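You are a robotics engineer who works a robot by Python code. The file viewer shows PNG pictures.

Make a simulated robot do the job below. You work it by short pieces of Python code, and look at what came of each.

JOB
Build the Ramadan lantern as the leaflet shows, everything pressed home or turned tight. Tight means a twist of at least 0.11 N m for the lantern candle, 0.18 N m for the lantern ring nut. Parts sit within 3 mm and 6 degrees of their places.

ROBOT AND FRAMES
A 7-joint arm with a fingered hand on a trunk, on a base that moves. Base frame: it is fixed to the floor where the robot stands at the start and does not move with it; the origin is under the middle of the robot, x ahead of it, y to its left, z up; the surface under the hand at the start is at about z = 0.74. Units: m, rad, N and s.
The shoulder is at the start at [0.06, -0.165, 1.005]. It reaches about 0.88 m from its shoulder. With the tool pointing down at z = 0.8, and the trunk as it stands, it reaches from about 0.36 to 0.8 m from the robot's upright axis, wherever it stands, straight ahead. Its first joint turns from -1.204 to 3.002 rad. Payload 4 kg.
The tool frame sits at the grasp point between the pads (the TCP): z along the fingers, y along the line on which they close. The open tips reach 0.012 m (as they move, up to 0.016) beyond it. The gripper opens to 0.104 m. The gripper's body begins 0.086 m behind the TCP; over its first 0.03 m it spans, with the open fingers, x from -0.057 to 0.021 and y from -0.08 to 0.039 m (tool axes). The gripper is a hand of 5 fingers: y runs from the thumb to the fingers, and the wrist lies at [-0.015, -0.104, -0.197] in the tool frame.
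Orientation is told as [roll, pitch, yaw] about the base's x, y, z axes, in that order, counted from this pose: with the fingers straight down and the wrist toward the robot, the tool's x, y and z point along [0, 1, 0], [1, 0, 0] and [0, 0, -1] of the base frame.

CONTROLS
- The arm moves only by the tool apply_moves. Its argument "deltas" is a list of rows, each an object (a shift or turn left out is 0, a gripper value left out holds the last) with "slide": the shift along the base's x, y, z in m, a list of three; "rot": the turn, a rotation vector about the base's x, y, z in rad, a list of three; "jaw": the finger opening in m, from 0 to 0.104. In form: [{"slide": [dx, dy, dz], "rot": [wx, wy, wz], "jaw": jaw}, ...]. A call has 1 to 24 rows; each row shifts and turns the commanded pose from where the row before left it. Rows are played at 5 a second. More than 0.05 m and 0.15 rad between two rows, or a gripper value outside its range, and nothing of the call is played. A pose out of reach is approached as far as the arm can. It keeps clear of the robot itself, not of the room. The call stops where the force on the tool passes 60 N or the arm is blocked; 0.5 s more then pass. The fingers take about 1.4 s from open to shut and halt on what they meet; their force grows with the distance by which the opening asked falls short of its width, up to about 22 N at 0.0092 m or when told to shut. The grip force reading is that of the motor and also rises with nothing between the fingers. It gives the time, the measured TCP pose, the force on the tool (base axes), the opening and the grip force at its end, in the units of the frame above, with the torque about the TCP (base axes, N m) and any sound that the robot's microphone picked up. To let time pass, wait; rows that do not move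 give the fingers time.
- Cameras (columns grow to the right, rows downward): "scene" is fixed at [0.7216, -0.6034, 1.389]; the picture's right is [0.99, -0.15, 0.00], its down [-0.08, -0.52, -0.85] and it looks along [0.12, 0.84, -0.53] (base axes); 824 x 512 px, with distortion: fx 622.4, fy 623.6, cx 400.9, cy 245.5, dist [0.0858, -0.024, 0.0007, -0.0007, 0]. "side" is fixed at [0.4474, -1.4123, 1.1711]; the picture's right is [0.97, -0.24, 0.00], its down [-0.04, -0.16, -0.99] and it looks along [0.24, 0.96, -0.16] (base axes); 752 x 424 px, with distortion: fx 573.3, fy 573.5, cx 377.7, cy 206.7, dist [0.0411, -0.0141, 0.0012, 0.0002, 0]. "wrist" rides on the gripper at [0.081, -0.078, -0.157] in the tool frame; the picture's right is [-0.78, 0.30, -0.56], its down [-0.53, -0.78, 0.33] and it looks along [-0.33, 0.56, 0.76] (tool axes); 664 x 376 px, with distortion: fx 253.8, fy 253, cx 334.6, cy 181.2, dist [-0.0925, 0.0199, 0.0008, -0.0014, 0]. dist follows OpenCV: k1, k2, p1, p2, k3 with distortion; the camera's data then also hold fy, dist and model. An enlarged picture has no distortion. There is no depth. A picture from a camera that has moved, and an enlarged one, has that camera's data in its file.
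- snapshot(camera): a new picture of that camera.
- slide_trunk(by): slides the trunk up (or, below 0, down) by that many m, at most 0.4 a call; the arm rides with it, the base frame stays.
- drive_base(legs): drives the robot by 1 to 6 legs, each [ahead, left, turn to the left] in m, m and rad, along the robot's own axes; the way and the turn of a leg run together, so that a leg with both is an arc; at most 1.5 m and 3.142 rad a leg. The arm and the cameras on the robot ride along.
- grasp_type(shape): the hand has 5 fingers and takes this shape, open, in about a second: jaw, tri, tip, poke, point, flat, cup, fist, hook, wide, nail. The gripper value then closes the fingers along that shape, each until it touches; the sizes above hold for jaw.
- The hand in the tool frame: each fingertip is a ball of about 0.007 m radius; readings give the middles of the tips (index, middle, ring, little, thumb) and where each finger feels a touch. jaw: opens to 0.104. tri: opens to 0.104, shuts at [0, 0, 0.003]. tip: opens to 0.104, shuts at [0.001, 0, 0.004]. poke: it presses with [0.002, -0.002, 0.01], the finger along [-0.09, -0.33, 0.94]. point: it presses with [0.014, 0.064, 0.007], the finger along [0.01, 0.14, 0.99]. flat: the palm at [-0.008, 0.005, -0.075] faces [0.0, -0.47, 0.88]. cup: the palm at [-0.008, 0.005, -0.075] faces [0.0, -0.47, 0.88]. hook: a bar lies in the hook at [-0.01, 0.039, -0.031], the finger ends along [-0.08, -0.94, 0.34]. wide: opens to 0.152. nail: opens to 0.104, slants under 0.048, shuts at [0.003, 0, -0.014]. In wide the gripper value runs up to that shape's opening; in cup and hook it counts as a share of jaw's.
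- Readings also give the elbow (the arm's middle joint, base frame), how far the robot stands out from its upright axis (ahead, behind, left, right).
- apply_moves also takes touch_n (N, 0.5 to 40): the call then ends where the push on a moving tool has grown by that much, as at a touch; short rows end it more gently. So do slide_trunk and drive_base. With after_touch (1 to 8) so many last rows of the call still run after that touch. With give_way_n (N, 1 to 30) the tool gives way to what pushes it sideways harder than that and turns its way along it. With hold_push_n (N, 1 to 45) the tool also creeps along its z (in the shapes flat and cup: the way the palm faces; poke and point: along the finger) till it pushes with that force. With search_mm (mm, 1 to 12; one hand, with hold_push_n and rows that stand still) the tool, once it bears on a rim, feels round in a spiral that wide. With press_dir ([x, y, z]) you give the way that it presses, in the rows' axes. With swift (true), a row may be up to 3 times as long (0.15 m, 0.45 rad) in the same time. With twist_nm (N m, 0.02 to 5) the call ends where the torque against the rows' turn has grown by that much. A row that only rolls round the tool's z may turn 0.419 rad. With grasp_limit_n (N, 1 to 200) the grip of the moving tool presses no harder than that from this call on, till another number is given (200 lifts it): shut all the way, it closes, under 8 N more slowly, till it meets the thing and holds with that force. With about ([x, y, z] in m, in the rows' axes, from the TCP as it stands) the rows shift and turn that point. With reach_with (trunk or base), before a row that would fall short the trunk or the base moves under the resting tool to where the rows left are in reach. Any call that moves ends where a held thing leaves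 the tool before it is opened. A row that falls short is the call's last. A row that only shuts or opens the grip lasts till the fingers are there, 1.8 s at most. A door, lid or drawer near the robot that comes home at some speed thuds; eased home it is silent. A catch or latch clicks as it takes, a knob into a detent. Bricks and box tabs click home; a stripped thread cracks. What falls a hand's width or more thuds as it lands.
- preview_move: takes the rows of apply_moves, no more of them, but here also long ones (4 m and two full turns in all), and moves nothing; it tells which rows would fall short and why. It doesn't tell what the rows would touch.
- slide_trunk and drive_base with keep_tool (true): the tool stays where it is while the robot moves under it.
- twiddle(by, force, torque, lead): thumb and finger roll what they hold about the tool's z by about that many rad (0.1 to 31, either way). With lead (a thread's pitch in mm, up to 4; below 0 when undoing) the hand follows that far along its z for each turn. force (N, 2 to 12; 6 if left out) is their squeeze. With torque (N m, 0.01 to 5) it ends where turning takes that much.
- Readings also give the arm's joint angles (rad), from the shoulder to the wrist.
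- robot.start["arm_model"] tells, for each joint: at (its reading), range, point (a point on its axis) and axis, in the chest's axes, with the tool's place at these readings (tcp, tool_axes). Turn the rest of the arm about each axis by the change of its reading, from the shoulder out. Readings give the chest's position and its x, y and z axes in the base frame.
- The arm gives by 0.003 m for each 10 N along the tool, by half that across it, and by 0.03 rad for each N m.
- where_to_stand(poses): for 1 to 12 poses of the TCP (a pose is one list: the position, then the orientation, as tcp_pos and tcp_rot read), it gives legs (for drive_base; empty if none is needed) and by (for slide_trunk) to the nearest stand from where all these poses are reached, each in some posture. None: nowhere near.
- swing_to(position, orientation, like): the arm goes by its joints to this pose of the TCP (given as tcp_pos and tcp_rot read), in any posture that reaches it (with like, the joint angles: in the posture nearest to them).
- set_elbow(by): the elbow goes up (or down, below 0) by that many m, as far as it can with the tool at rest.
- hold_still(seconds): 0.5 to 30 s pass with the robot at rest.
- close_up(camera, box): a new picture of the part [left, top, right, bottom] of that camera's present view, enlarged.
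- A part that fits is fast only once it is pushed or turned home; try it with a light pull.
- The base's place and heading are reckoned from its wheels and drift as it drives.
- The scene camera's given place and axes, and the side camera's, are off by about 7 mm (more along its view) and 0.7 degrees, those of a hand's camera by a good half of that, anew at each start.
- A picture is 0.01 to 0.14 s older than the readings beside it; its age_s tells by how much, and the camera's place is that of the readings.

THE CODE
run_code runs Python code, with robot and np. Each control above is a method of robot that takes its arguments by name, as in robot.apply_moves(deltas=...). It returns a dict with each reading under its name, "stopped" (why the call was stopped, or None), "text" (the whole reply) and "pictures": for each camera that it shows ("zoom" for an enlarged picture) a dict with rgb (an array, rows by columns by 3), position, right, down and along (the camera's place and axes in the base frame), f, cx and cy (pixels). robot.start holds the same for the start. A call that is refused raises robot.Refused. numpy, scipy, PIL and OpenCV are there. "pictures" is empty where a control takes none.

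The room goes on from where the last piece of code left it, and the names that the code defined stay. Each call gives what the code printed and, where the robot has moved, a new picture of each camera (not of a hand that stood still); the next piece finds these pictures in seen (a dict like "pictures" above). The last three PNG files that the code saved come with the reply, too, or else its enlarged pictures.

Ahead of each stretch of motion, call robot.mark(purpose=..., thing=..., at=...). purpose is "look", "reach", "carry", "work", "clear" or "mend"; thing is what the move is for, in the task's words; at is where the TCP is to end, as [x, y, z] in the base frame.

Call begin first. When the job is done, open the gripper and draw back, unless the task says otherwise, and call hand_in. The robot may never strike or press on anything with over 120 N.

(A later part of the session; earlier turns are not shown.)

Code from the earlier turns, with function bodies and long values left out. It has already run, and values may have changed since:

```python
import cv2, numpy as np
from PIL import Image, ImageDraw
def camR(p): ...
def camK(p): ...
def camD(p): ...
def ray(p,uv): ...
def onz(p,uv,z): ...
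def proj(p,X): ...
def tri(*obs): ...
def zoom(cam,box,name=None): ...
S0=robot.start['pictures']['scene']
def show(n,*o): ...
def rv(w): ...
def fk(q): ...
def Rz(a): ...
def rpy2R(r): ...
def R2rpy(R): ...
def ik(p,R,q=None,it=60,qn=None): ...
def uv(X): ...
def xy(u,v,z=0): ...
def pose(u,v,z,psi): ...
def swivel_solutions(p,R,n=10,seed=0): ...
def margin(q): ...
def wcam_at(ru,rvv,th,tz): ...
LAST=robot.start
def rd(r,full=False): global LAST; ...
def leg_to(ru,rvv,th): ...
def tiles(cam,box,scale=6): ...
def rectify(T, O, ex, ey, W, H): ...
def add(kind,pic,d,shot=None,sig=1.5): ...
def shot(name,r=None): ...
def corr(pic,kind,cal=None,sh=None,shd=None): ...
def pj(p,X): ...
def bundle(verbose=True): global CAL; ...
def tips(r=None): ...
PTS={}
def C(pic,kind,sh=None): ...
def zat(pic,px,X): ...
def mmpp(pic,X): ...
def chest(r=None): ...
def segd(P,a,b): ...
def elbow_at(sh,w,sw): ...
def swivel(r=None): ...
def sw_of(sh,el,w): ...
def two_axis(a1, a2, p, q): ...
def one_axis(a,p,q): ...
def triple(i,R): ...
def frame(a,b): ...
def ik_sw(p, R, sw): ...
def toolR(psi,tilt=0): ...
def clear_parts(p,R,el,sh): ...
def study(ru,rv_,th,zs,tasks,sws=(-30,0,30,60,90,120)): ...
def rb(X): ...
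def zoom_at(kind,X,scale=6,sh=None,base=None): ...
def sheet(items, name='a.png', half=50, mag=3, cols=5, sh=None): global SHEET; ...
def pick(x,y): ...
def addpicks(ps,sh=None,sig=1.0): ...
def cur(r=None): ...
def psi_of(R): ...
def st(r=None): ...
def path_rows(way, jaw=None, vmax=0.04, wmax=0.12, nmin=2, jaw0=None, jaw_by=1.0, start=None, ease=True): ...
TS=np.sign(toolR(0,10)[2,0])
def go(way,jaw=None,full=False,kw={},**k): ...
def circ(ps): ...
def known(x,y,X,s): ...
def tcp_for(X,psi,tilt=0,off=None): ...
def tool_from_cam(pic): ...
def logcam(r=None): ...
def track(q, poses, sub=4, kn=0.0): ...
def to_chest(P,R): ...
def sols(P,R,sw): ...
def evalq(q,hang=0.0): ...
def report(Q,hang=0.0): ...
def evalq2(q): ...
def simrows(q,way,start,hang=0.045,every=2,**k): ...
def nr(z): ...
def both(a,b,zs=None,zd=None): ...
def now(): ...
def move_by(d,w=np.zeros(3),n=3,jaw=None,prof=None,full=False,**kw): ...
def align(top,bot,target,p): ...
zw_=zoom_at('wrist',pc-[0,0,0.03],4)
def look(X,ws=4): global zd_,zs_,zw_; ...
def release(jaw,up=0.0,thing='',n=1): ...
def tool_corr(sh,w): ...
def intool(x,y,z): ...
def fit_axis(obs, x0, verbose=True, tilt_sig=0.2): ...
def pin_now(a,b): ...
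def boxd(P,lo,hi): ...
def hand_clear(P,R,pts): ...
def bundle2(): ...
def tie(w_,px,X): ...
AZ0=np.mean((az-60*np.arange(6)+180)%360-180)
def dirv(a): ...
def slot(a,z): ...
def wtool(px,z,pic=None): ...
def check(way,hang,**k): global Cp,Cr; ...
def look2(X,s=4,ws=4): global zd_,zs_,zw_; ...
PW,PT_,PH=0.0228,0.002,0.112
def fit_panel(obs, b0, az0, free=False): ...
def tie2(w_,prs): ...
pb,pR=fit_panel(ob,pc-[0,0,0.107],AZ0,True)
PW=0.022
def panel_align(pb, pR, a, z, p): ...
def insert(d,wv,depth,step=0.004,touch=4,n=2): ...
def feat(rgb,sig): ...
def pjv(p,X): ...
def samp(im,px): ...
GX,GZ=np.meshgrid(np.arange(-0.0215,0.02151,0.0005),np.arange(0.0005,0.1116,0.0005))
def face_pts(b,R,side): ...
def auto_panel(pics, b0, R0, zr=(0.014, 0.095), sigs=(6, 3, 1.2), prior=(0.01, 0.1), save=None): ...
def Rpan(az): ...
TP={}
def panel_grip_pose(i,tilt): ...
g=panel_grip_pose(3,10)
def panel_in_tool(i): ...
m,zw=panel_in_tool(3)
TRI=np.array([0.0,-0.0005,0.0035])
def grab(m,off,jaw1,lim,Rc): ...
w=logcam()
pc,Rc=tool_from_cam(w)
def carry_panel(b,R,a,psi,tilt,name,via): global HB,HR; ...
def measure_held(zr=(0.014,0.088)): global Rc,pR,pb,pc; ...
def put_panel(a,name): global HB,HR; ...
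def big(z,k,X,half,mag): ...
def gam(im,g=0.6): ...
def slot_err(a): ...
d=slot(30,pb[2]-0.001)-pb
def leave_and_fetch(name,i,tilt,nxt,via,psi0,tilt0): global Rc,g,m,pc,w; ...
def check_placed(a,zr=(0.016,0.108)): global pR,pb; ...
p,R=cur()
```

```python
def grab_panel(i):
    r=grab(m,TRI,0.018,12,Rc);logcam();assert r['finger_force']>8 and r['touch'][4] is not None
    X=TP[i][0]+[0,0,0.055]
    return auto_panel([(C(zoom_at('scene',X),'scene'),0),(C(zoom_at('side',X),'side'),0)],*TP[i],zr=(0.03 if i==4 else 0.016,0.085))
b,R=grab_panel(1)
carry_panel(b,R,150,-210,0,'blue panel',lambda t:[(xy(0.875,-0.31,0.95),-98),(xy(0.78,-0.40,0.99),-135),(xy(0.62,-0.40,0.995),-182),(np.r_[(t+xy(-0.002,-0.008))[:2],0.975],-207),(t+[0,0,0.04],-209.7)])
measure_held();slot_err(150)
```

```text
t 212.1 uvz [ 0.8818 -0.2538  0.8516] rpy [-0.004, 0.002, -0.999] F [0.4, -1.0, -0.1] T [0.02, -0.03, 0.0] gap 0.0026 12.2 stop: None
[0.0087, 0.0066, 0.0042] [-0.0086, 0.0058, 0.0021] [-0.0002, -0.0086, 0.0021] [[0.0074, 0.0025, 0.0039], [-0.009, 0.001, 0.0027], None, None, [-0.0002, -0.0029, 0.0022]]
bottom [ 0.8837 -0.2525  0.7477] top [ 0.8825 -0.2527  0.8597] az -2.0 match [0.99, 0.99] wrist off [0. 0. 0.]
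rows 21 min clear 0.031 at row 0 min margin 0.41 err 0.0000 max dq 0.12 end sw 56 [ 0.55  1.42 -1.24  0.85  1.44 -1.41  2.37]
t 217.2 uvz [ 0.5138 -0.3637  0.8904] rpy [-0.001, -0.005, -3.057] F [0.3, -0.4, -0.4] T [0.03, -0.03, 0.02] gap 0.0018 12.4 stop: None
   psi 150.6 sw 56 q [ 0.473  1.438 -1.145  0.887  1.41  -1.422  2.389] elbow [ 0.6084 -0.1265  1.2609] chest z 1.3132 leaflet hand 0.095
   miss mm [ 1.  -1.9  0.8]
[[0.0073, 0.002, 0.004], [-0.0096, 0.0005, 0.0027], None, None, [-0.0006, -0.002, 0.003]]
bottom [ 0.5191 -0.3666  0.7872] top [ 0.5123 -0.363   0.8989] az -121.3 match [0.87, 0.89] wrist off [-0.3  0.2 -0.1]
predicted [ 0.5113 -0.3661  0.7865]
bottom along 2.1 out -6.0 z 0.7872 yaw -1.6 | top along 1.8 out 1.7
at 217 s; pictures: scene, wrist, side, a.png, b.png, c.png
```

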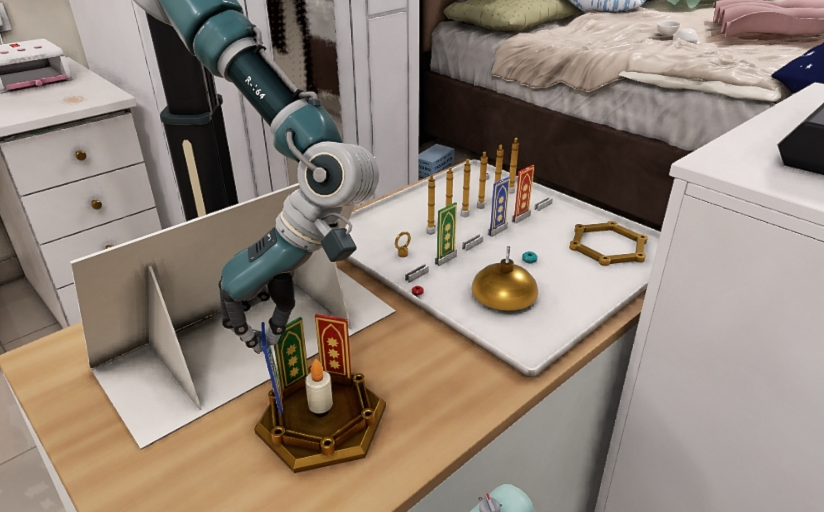

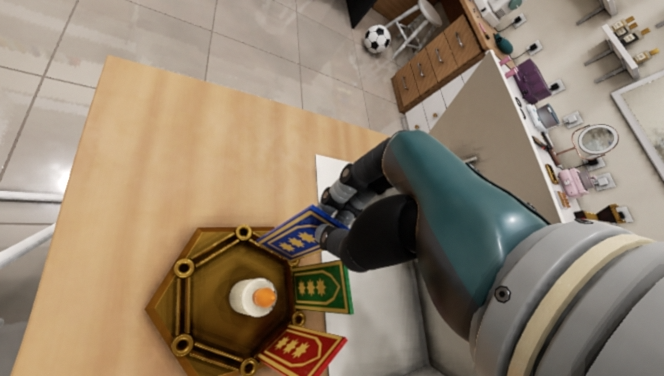

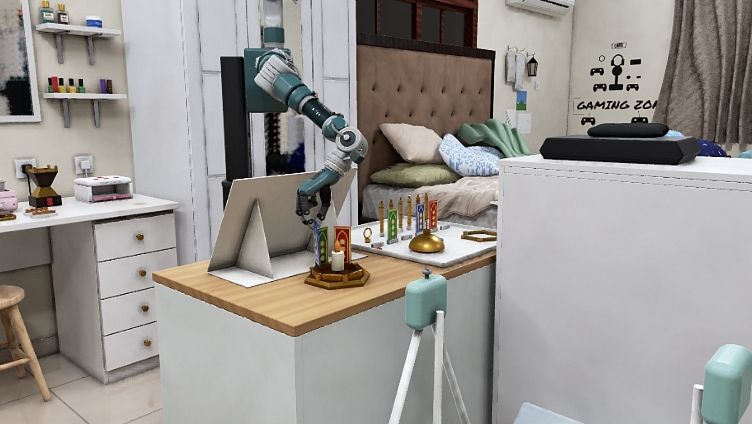

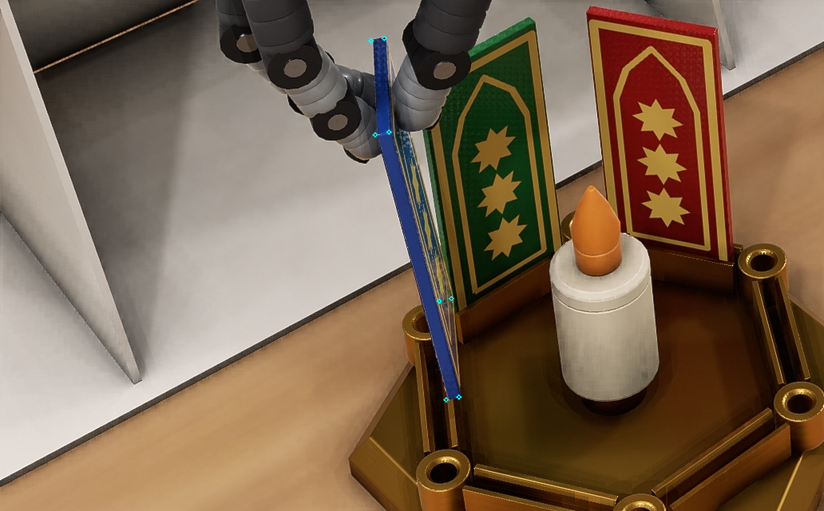

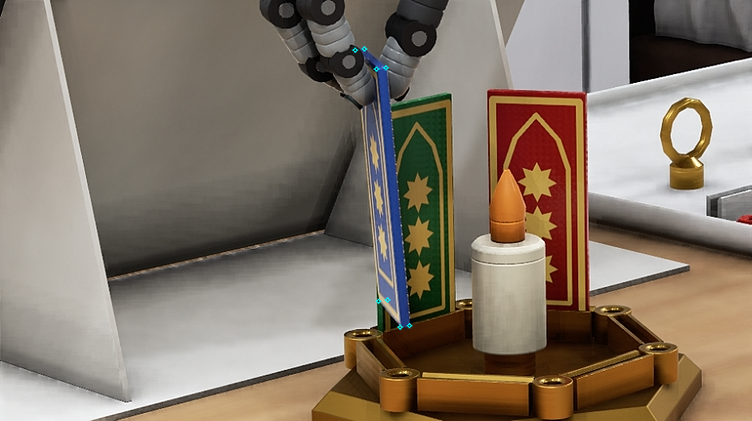

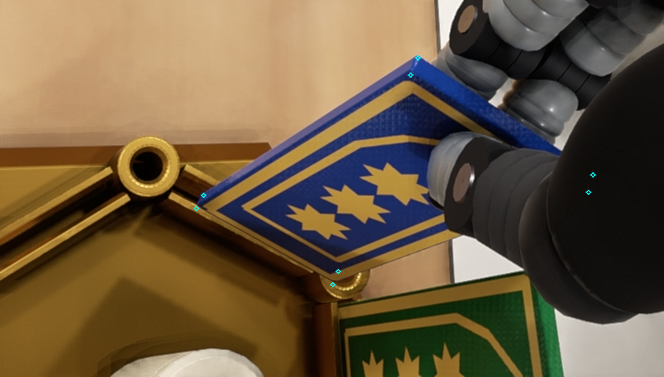

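```python
def face_pts(b,R,side): return b+np.c_[GX.ravel(),np.full(GX.size,side*0.0027),GZ.ravel()]@R.T
HB=Rc.T@(pb-pc);HR=Rc.T@pR;measure_held();slot_err(150)
def stage1(a):
    global HB,HR
    HB=Rc.T@(pb-pc);HR=Rc.T@pR
    d,wv=panel_align(pb,pR,a,0.7745,pc);print(uv(d),np.degrees(wv))
    move_by(d,wv,n=3,touch_n=3);logcam();measure_held();slot_err(a)
stage1(150)
```

```text
bottom [ 0.5183 -0.3659  0.7868] top [ 0.5114 -0.3624  0.8986] az -121.4 match [0.89] wrist off [-0.  0. -0.]
predicted [ 0.5191 -0.3666  0.7872]
bottom along 2.3 out -4.9 z 0.7868 yaw -1.6 | top along 1.9 out 2.8
[ 0.001  -0.0028 -0.0121] [-0.5591  3.9008  1.6552]
t 218.3 uvz [ 0.5149 -0.3662  0.8765] rpy [0.002, -0.071, -3.026] F [0.0, -0.3, -0.5] T [0.0, 0.0, 0.03] gap 0.0018 12.1 stop: None
bottom [ 0.5155 -0.3658  0.7739] top [ 0.5148 -0.3657  0.8859] az -119.4 match [0.93, 0.88] wrist off [ 0.2 -0.   1. ]
predicted [ 0.5155 -0.3657  0.7748]
bottom along 1.0 out -2.5 z 0.7739 yaw 0.3 | top along 0.7 out -1.8
at 218 s; pictures: scene, wrist, side, a.png, b.png, c.png
```

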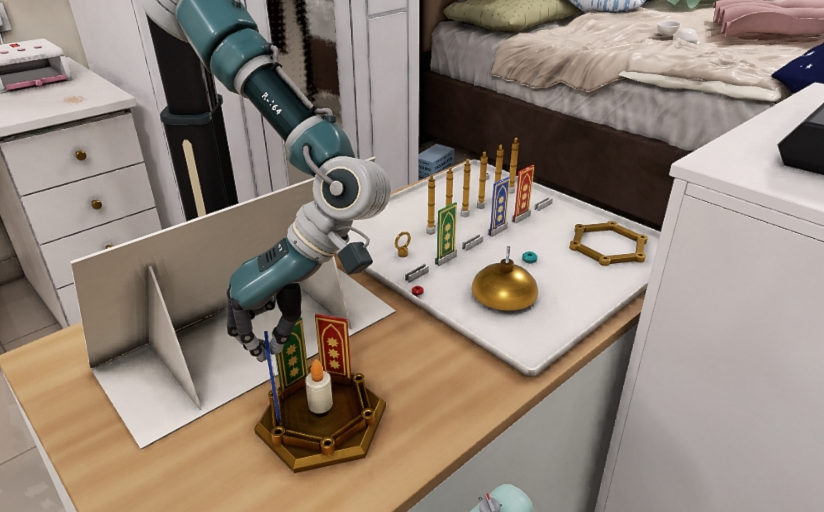

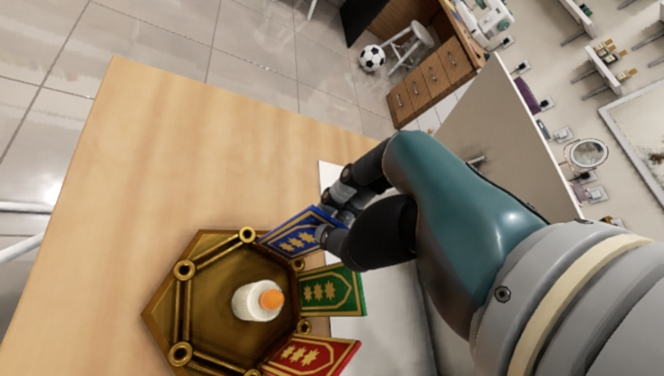

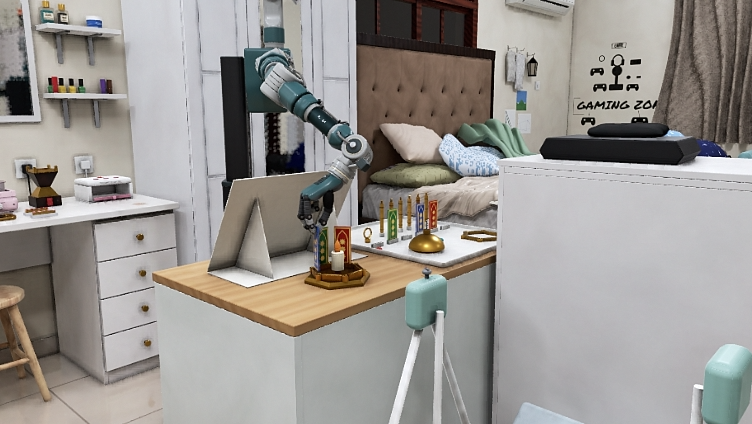

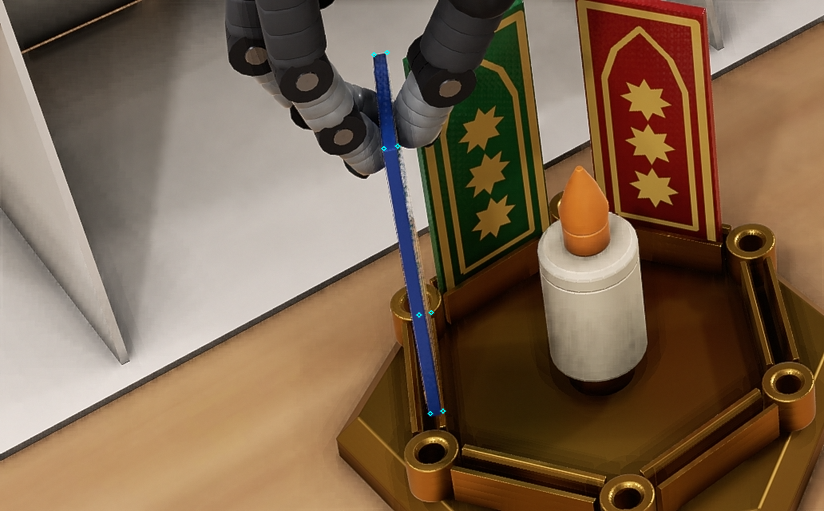

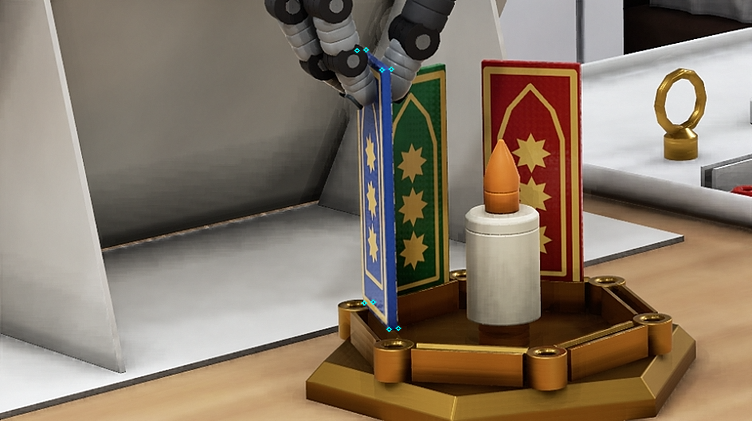

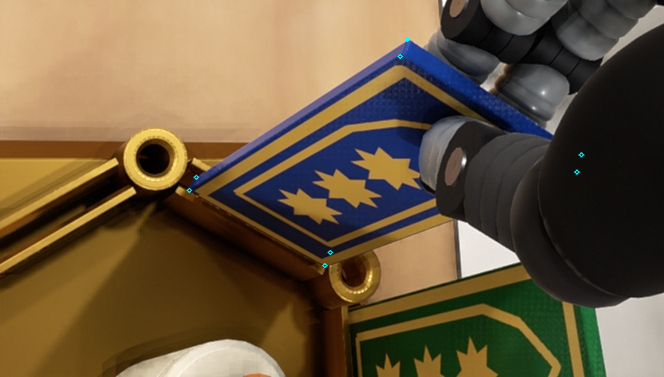

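```python
def wrist_rel(a,ties,zr=(0.014,0.088)):
    # panel pose from the hand camera tied to sockets, with the height taken from the fixed cameras' fit
    wt=tie2(C(zw_,'wrist'),ties);b,R=auto_panel([(wt,0)],pb,pR,zr=zr,sigs=(2,1.2),prior=(0.003,0.01))
    o=wt['position'];b=o+(b-o)*(pb[2]-o[2])/(b[2]-o[2]);e=b-slot(a,0);print('by hand camera: along %.1f out %.1f'%(e@dirv(a-90)*1e3,e@dirv(a)*1e3));return b
b2=wrist_rel(150,[((156,159),PTS['K3'])])
X=pb+pR[:,0]*PW;z6=zoom_at('scene',X);im=big(z6,'scene',X,60,6)
def dot(im,z,k,X0,half,mag,X,col):
    q=(pj(C(z,k),X)-pj(C(z,k),X0)+half)*mag;cv2.circle(im,(int(q[0]),int(q[1])),3,col,1,cv2.LINE_AA)
im=gam(im)
for s in(-1,1):
    dot(im,z6,'scene',X,60,6,X+s*pR[:,1]*0.002,(0,255,255));dot(im,z6,'scene',X,60,6,slot(150,0.7707)-dirv(60)*0.022+s*dirv(150)*0.002,(255,0,255))
Image.fromarray(im).save('a.png')
```

```text
tie mm [-1.  -0.6  0. ]
bottom [ 0.5147 -0.3663  0.7749] top [ 0.514  -0.3662  0.8868] az -119.5 match [0.88] wrist off [0. 0. 0.]
by hand camera: along 0.4 out -1.7
at 218 s; pictures: a.png
```

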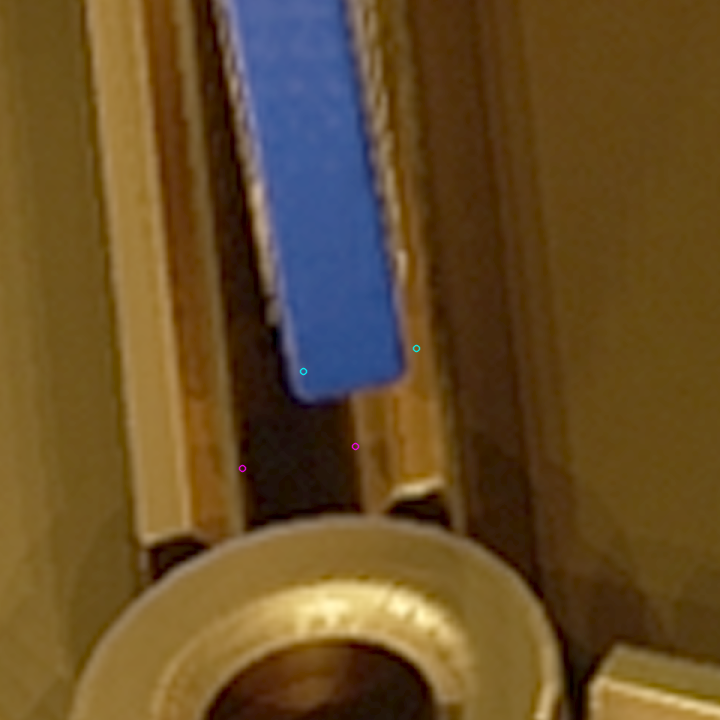

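```python
def stage2(a,along,out,yaw=0):
    global HB,HR
    HB=Rc.T@(pb-pc);HR=Rc.T@pR
    d=-dirv(a-90)*along/1e3-dirv(a)*out/1e3
    r=insert(d,np.array([0,0,np.radians(-yaw)]),pb[2]-0.7575+0.006,step=0.003,touch=5,n=1);measure_held((0.016,0.088));slot_err(a)
stage2(150,0.1,-1.8)
```

```text
t 220.7 uvz [ 0.5114 -0.3644  0.8595] rpy [0.004, -0.071, -3.026] F [-0.1, 0.0, 1.8] T [-0.01, -0.02, 0.03] gap 0.0022 11.7 stop: stopped in row 9: the force on the tool changed by as much as was asked; the commanded pose now lies on the row's line, as far along as the tool got
[]
bottom [ 0.5123 -0.3659  0.7574] top [ 0.5103 -0.3644  0.8694] az -119.4 match [0.9, 0.87] wrist off [ 0.6 -0.5 -0.2]
predicted [ 0.5112 -0.3651  0.7553]
bottom along -0.7 out 0.2 z 0.7574 yaw 0.3 | top along -0.4 out 2.8
at 221 s; pictures: scene, wrist, side, a.png, b.png, c.png
```

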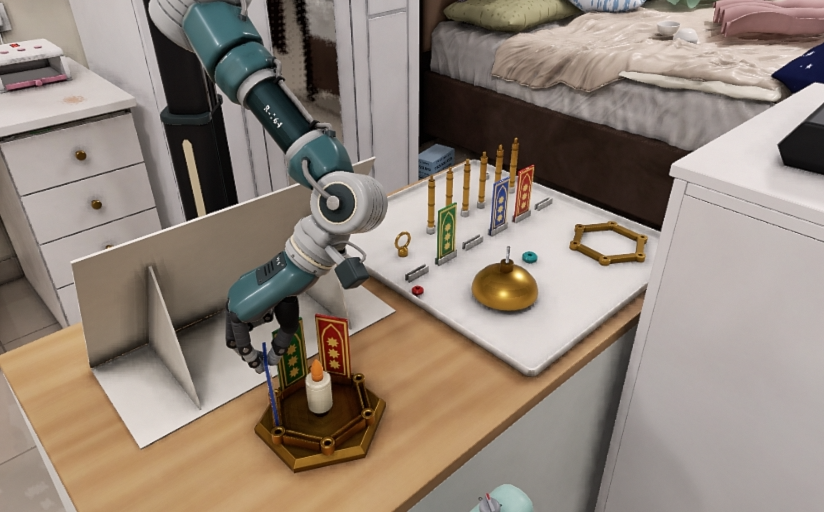

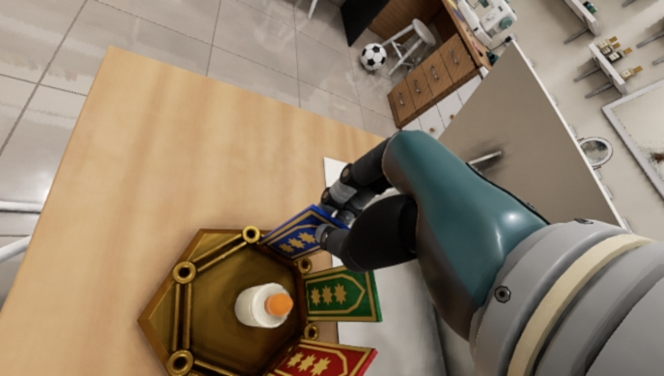

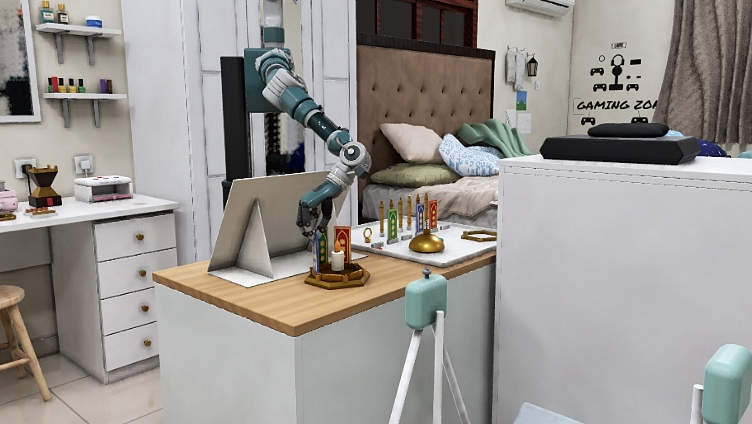

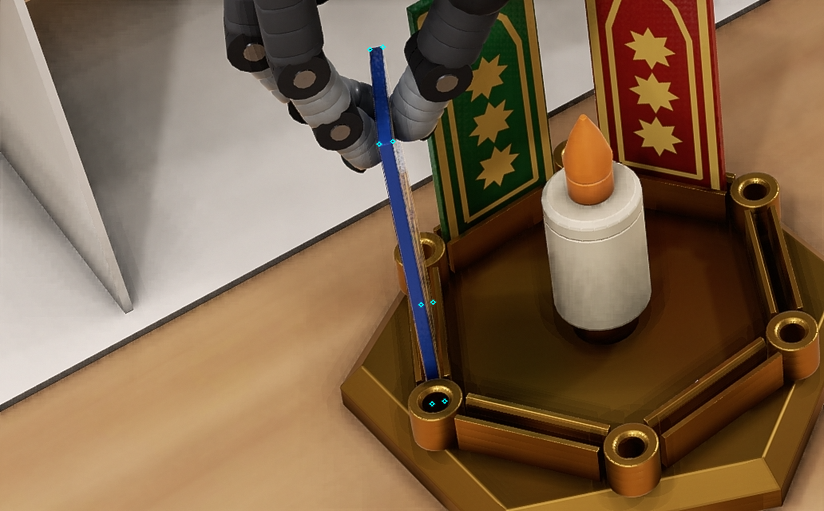

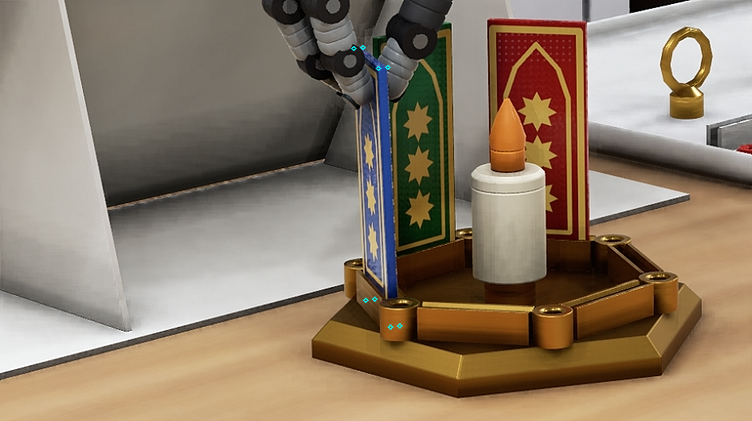

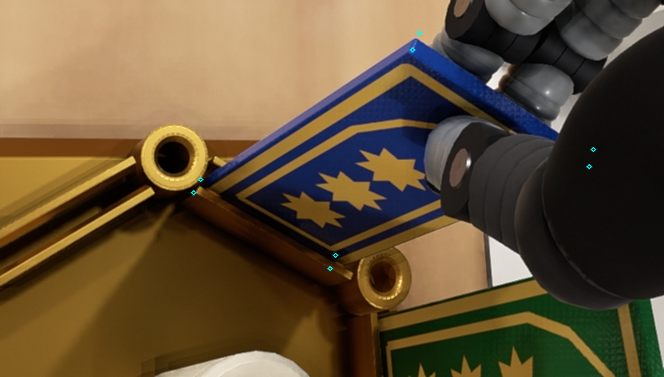

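```python
def leave_and_fetch(name,i,tilt,nxt,via,fix=np.zeros(3)):
    global w,pc,Rc,m,g
    robot.mark(purpose='clear',thing=name,at=(cur()[0]+[0,0,0.03]).tolist())
    rows=([{'slide':fix.tolist()},{}] if np.linalg.norm(fix)>0.001 else [])+[{'jaw':0.008},{'jaw':0.022}]
    rd(robot.apply_moves(deltas=rows));p,R=cur();psi0=psi_of(R);psi0-=360*(psi0>60);tilt0=np.degrees(np.arcsin(R[2,0]))*TS
    g=panel_grip_pose(i,tilt)
    way=[(p+[0,0,0.032],psi0,tilt0)]+via+[(g+[0,0,0.04],-91,tilt),(g,-91,tilt)]
    c,Q=check(way,0.01,vmax=0.045,wmax=0.14);assert c>0.022 and min(margin(q) for q in Q)>0.05
    robot.mark(purpose='reach',thing=nxt,at=g.tolist())
    r=go(way,jaw=0.026,jaw_by=0.6,vmax=0.045,wmax=0.14);w=logcam();pc,Rc=tool_from_cam(w)
    m,zw=panel_in_tool(i);m2=Rc.T@(TP[i][0]+[0,0,PH-0.011]-pc);print(m,m2)
    look(g,4)
leave_and_fetch('blue panel',4,-12,'blue panel',[(xy(0.62,-0.40,0.93),-188,-3),(xy(0.82,-0.41,0.94),-145,-6),(xy(1.03,-0.33,0.93),-105,-10)],fix=-dirv(150)*0.0022)
z6=zoom_at('scene',slot(150,0.82),4);im=z6['rgb'].copy()
for h in(0.7707,0.8695):
    for s in(-1,1):
        for t in(-1,1):
            q=pj(C(z6,'scene'),slot(150,h)+dirv(60)*0.022*t+s*dirv(150)*0.002);cv2.circle(im,(int(q[0]*16),int(q[1]*16)),32,(0,255,255),1,cv2.LINE_AA,4)
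Image.fromarray(im).save('b.png')
```

```text
t 222.7 uvz [ 0.5143 -0.3662  0.8607] rpy [0.002, -0.071, -3.026] F [0.3, -0.5, -0.1] T [0.02, -0.02, 0.02] gap 0.0209 0.0 stop: None
rows 19 min clear 0.067 at row 0 min margin 0.44 err 0.0000 max dq 0.16 end sw 97 [ 0.73  0.89 -1.28  1.71  0.29 -1.22  1.95]
t 227.1 uvz [ 1.1039 -0.255   0.8536] rpy [0.21, 0.003, -0.988] F [0.2, 0.1, 0.7] T [0.0, -0.01, 0.04] gap 0.024 0.0 stop: None
   psi -90.8 sw 96 q [ 0.721  0.904 -1.274  1.735  0.288 -1.229  1.958] elbow [ 0.7458 -0.1501  1.1507] chest z 1.3136 leaflet el 0.11
   miss mm [-0.1  2.1  1.9]
bottom [ 1.1027 -0.2567  0.7469] top [ 1.1025 -0.257   0.8589] az -0.9 match [0.56] wrist off [0. 0. 0.]
[-0.0003  0.0025  0.0067] [0.0019 0.0018 0.0068]
at 227 s; pictures: scene, wrist, side, a.png, c.png, b.png
```

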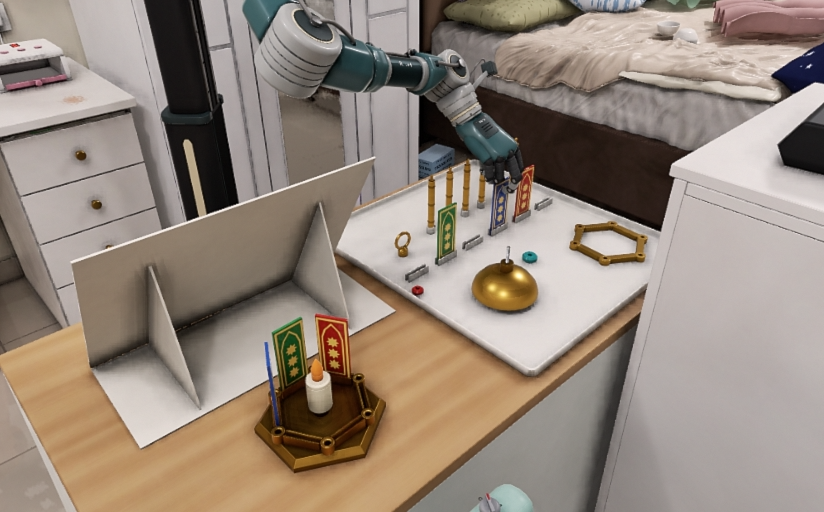

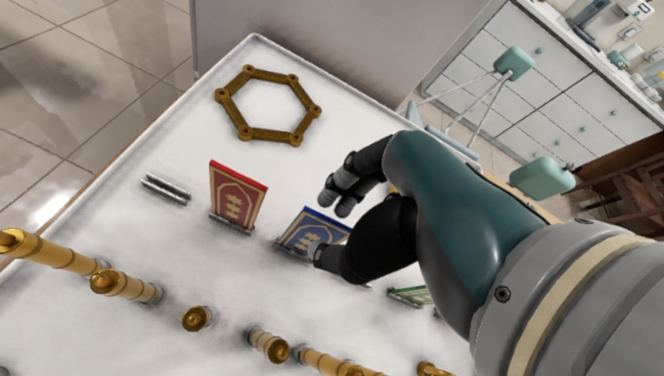

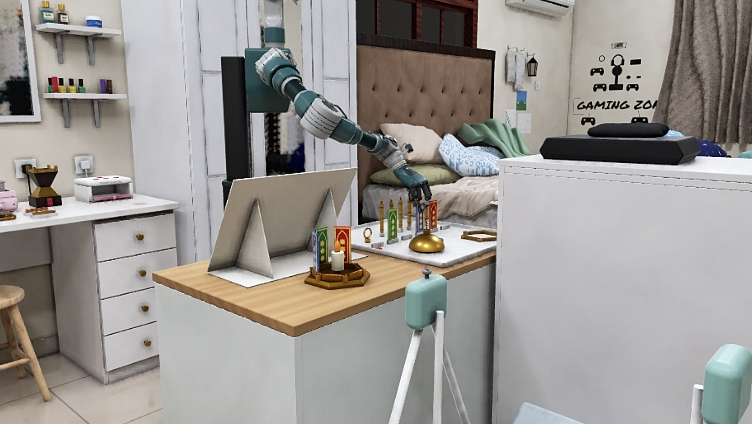

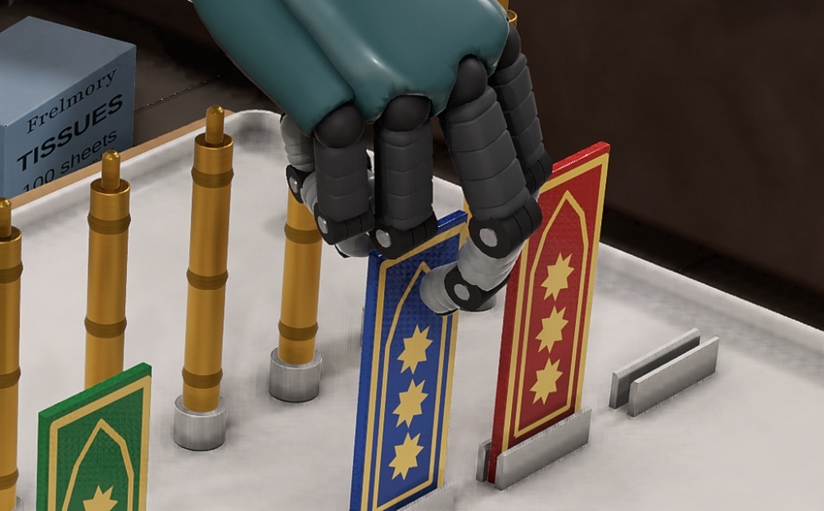

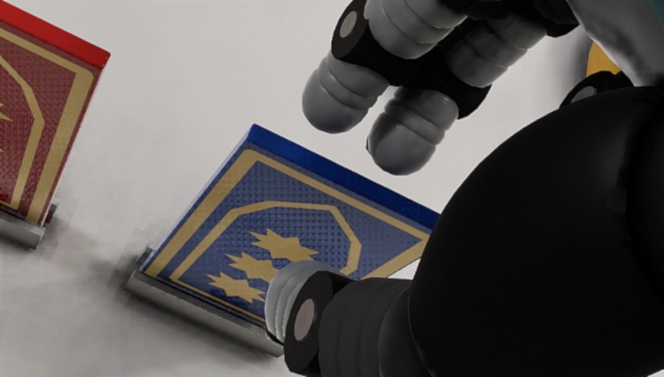

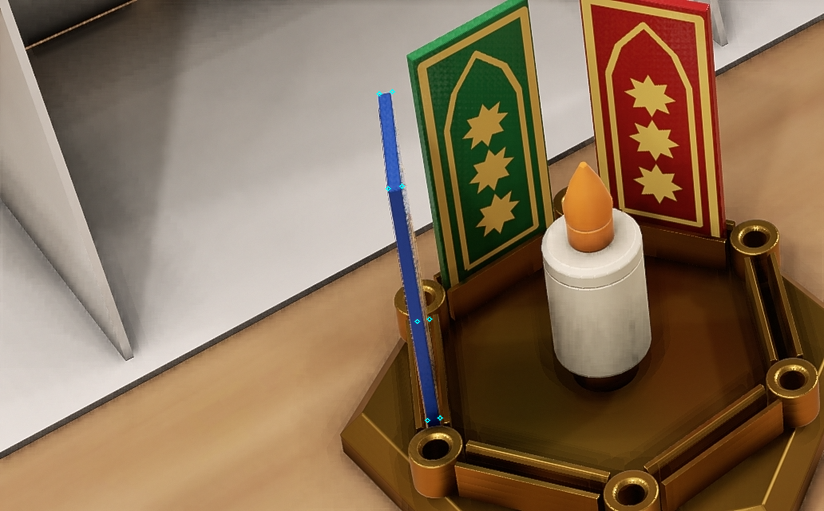

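```python
m=np.array([0.0008,0.0021,0.006])
b,R=grab_panel(4)
carry_panel(b,R,330,-210,-12,'blue panel',lambda t:[(xy(1.07,-0.31,0.965),-98),(xy(0.90,-0.40,0.98),-135),(xy(0.73,-0.435,0.955),-185),(t+xy(0.018,-0.008,0.025),-208)])
measure_held();slot_err(330)
```

```text
t 228.9 uvz [ 1.1048 -0.2561  0.85  ] rpy [0.21, 0.003, -0.988] F [0.6, 0.5, 0.3] T [0.02, -0.03, -0.01] gap 0.0 11.8 stop: None
[0.0082, 0.007, 0.0039] [-0.0089, 0.0062, 0.0041] [-0.0005, -0.0076, 0.0012] [[0.008, 0.0016, 0.0033], [-0.0085, 0.0022, 0.0033], None, None, [0.0002, -0.002, 0.003]]
bottom [ 1.1052 -0.2551  0.7479] top [ 1.1039 -0.2583  0.8598] az -1.0 match [0.96, 0.99] wrist off [0. 0. 0.]
rows 21 min clear 0.087 at row 20 min margin 0.34 err 0.0000 max dq 0.12 end sw 77 [ 0.62  1.24 -1.01  0.88  1.05 -1.55  2.64]
t 233.6 uvz [ 0.6103 -0.4222  0.8849] rpy [0.215, -0.004, -3.066] F [0.6, -0.6, -0.8] T [-0.01, -0.02, 0.04] gap 0.0009 12.3 stop: None
   psi 150.1 sw 77 q [ 0.592  1.248 -0.981  0.901  1.033 -1.555  2.656] elbow [ 0.6487 -0.1416  1.2163] chest z 1.3134 leaflet fore 0.104
   miss mm [-0.4 -2.6 -2.9]
[[0.0101, 0.002, 0.0032], [-0.0096, 0.0021, 0.003], None, None, [0.0003, -0.0015, 0.0035]]
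bottom [ 0.6114 -0.426   0.783 ] top [ 0.6097 -0.4213  0.8949] az -121.1 match [0.93, 0.85] wrist off [0.1 0.  0.6]
predicted [ 0.6115 -0.4252  0.7852]
bottom along 3.7 out 1.0 z 0.7830 yaw -1.3 | top along 0.5 out -2.7
at 234 s; pictures: scene, wrist, side, a.png, b.png, c.png
```

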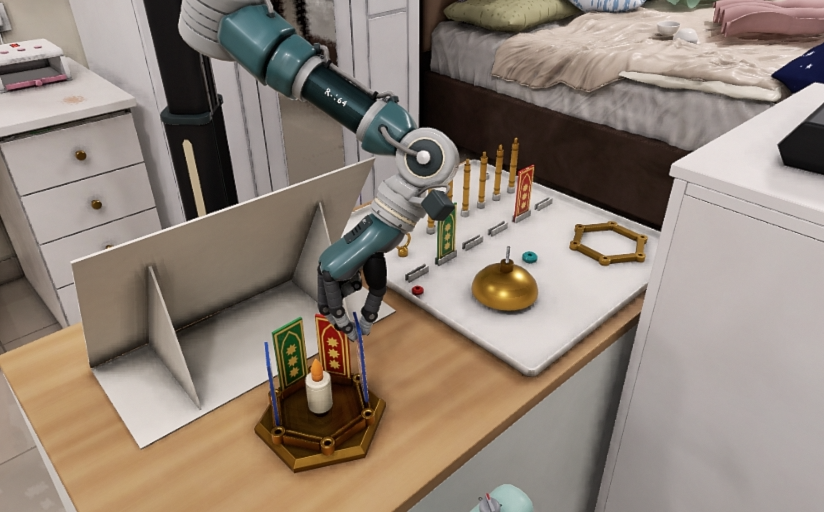

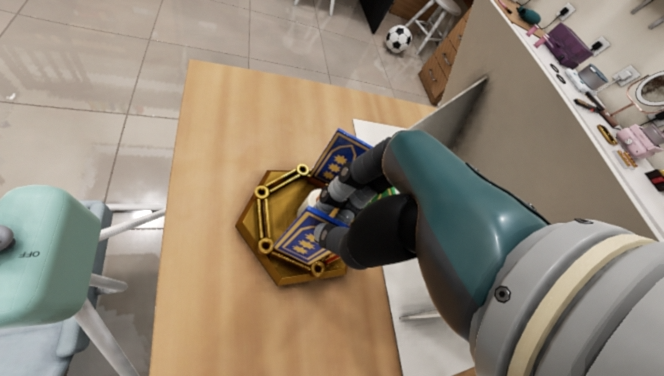

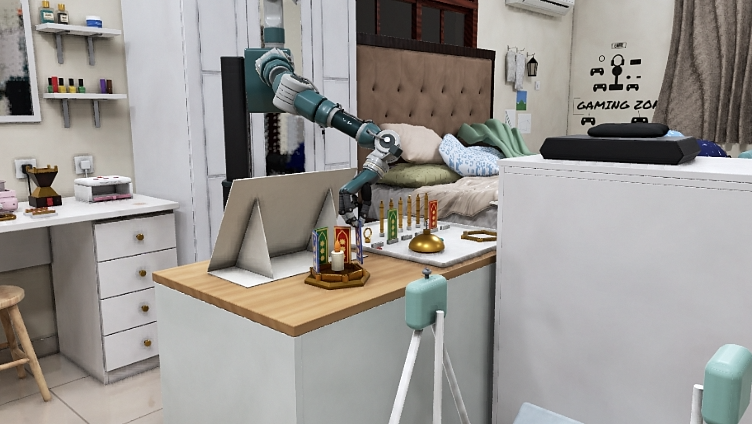

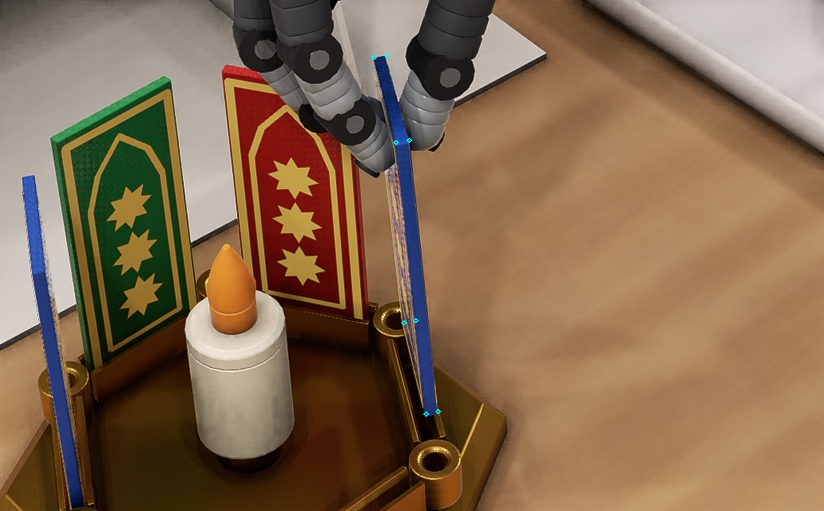

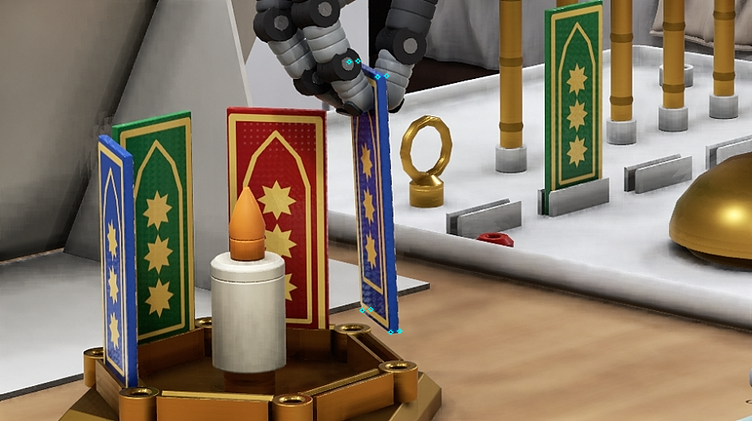

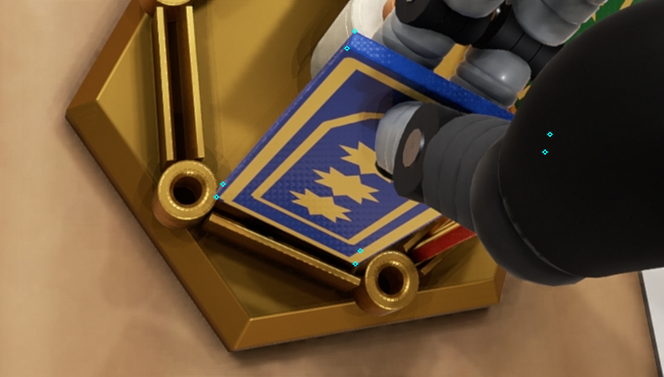

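```python
X=pc+Rc@[-0.03,0.015,-0.03]
zs2=zoom_at('scene',X);zd2=zoom_at('side',X);Image.fromarray(zs2['rgb']).save('a.png');Image.fromarray(zd2['rgb']).save('b.png')
print(LAST['fingertips'],uv(pc))
```

```text
[[0.0084, 0.0072, 0.0041], [-0.0099, 0.0064, 0.0037], [-0.025, -0.0038, -0.0656], [-0.0376, -0.0065, -0.0709], [-0.0001, -0.0066, 0.0038]] [ 0.6102 -0.4222  0.887 ]
at 234 s; pictures: a.png, b.png
```

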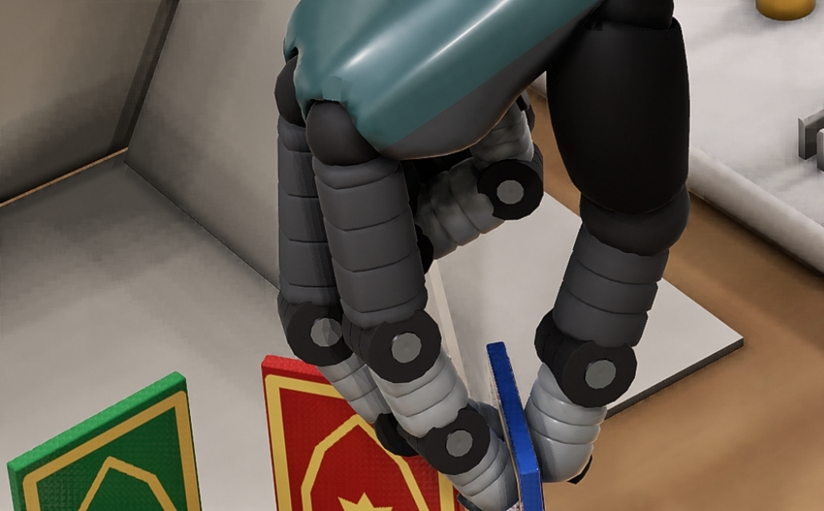

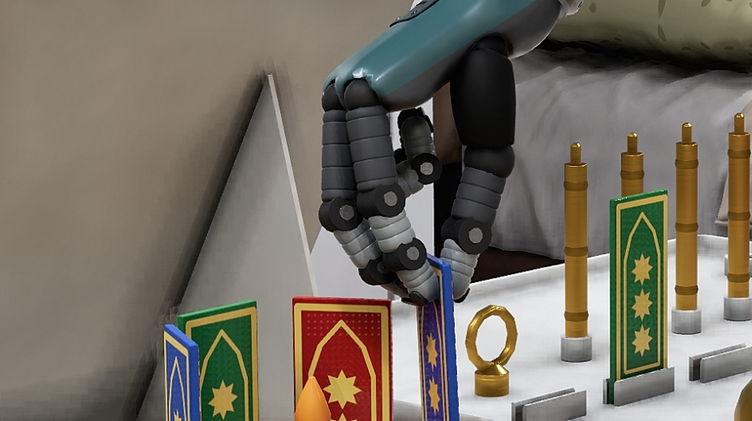

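```python
stage1(330)
def edge_view(a):
    ends=[pb+s*pR[:,0]*PW for s in(1,-1)];X=min(ends,key=lambda x:np.linalg.norm(x-S0['position']))
    z6=zoom_at('scene',X);im=gam(big(z6,'scene',X,60,6));t=dirv(a-90)*np.sign((X-pb)@dirv(a-90))
    for s in(-1,1):
        dot(im,z6,'scene',X,60,6,X+s*pR[:,1]*0.002,(0,255,255));dot(im,z6,'scene',X,60,6,slot(a,X[2])+t*0.022+s*dirv(a)*0.002,(255,0,255))
    Image.fromarray(im).save('b.png')
edge_view(330)
```

```text
[ 0.0025 -0.0005 -0.0085] [1.4722 2.0398 1.3114]
t 234.6 uvz [ 0.6127 -0.4219  0.8764] rpy [0.184, -0.035, -3.04] F [1.1, -0.8, -0.2] T [0.01, 0.0, -0.01] gap 0.0008 11.5 stop: None
bottom [ 0.6121 -0.4224  0.7749] top [ 0.612  -0.4222  0.8869] az -119.3 match [0.95, 0.85] wrist off [-0.2  0.4  0.1]
predicted [ 0.6114 -0.4219  0.774 ]
bottom along 0.3 out -0.1 z 0.7749 yaw 0.4 | top along 0.2 out -0.3
at 235 s; pictures: scene, wrist, side, a.png, c.png, b.png
```

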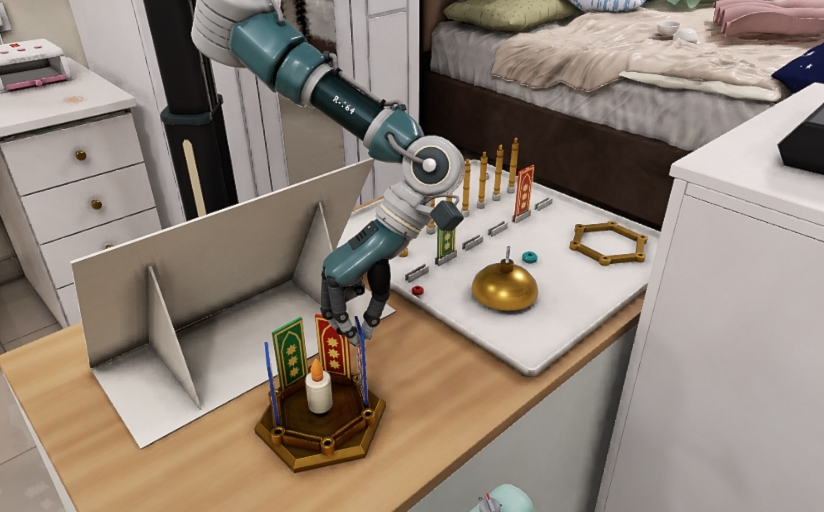

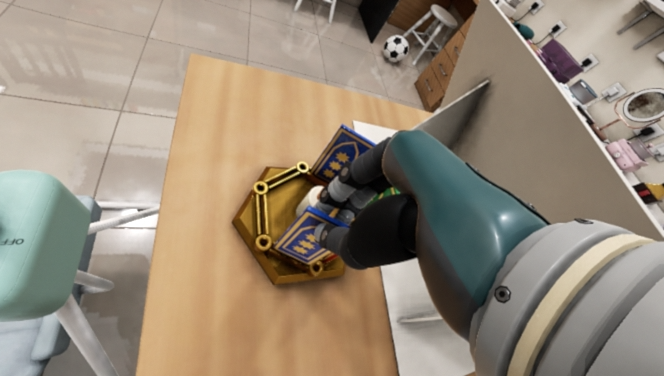

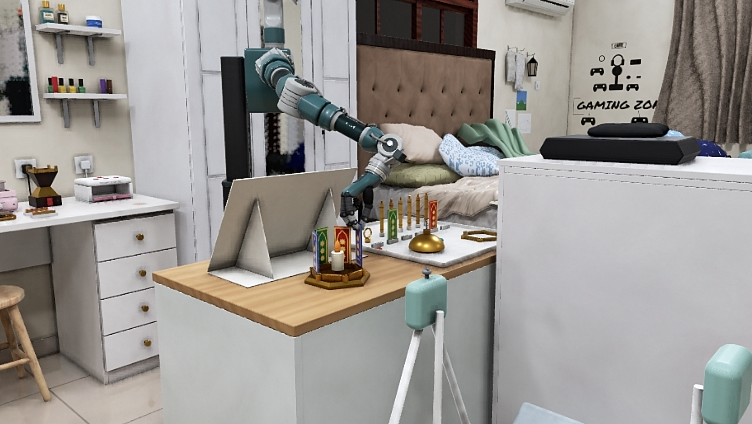

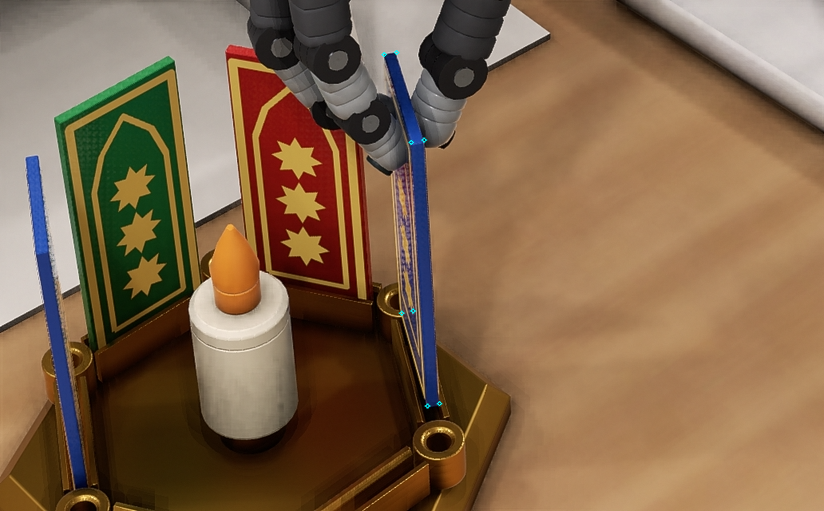

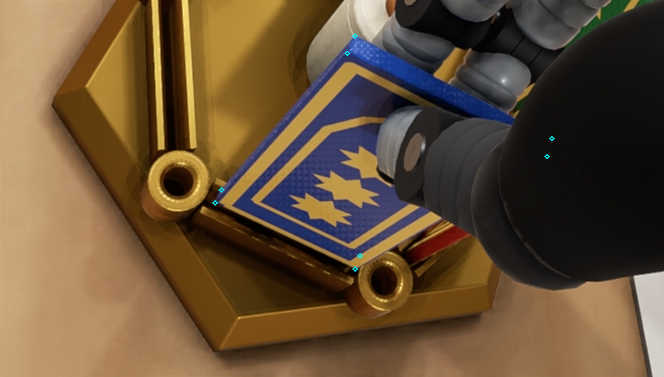

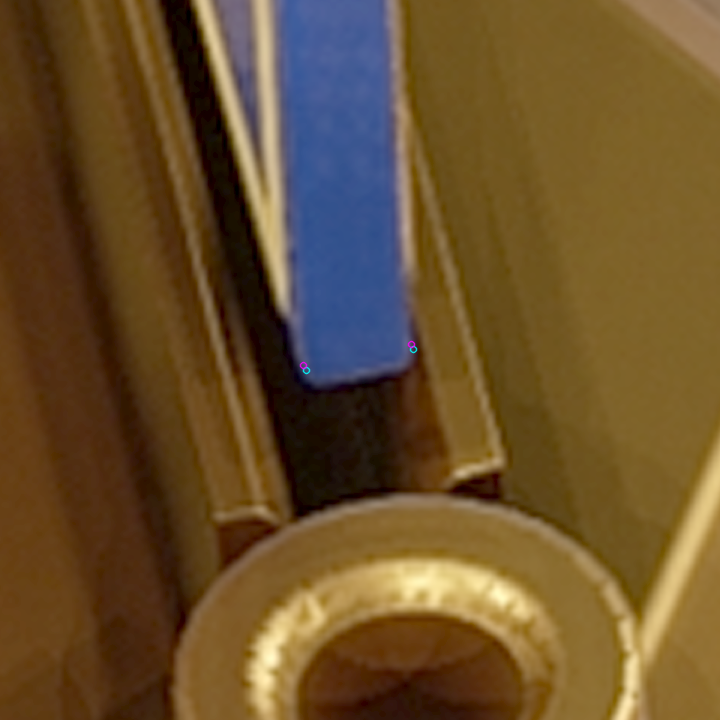

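```python
import inspect
robot.mark(purpose='carry',thing='blue panel',at=(cur()[0]-[0,0,0.017]).tolist())
stage2(330,0.6,-0.2)
```

```text
t 236.2 uvz [ 0.6143 -0.4226  0.8744] rpy [0.185, -0.034, -3.042] F [-0.4, 0.3, 1.4] T [0.01, -0.01, -0.02] gap 0.0008 11.4 stop: stopped in row 5: the force on the tool changed by as much as was asked; the commanded pose now lies on the row's line, as far along as the tool got
[]
bottom [ 0.6135 -0.4224  0.7713] top [ 0.6137 -0.4223  0.8833] az -119.2 match [0.95, 0.85] wrist off [-1.3  0.9 -0.1]
predicted [ 0.6125 -0.4219  0.7707]
bottom along -0.4 out 1.1 z 0.7713 yaw 0.6 | top along -0.6 out 1.2
at 236 s; pictures: scene, wrist, side, a.png, b.png, c.png
```

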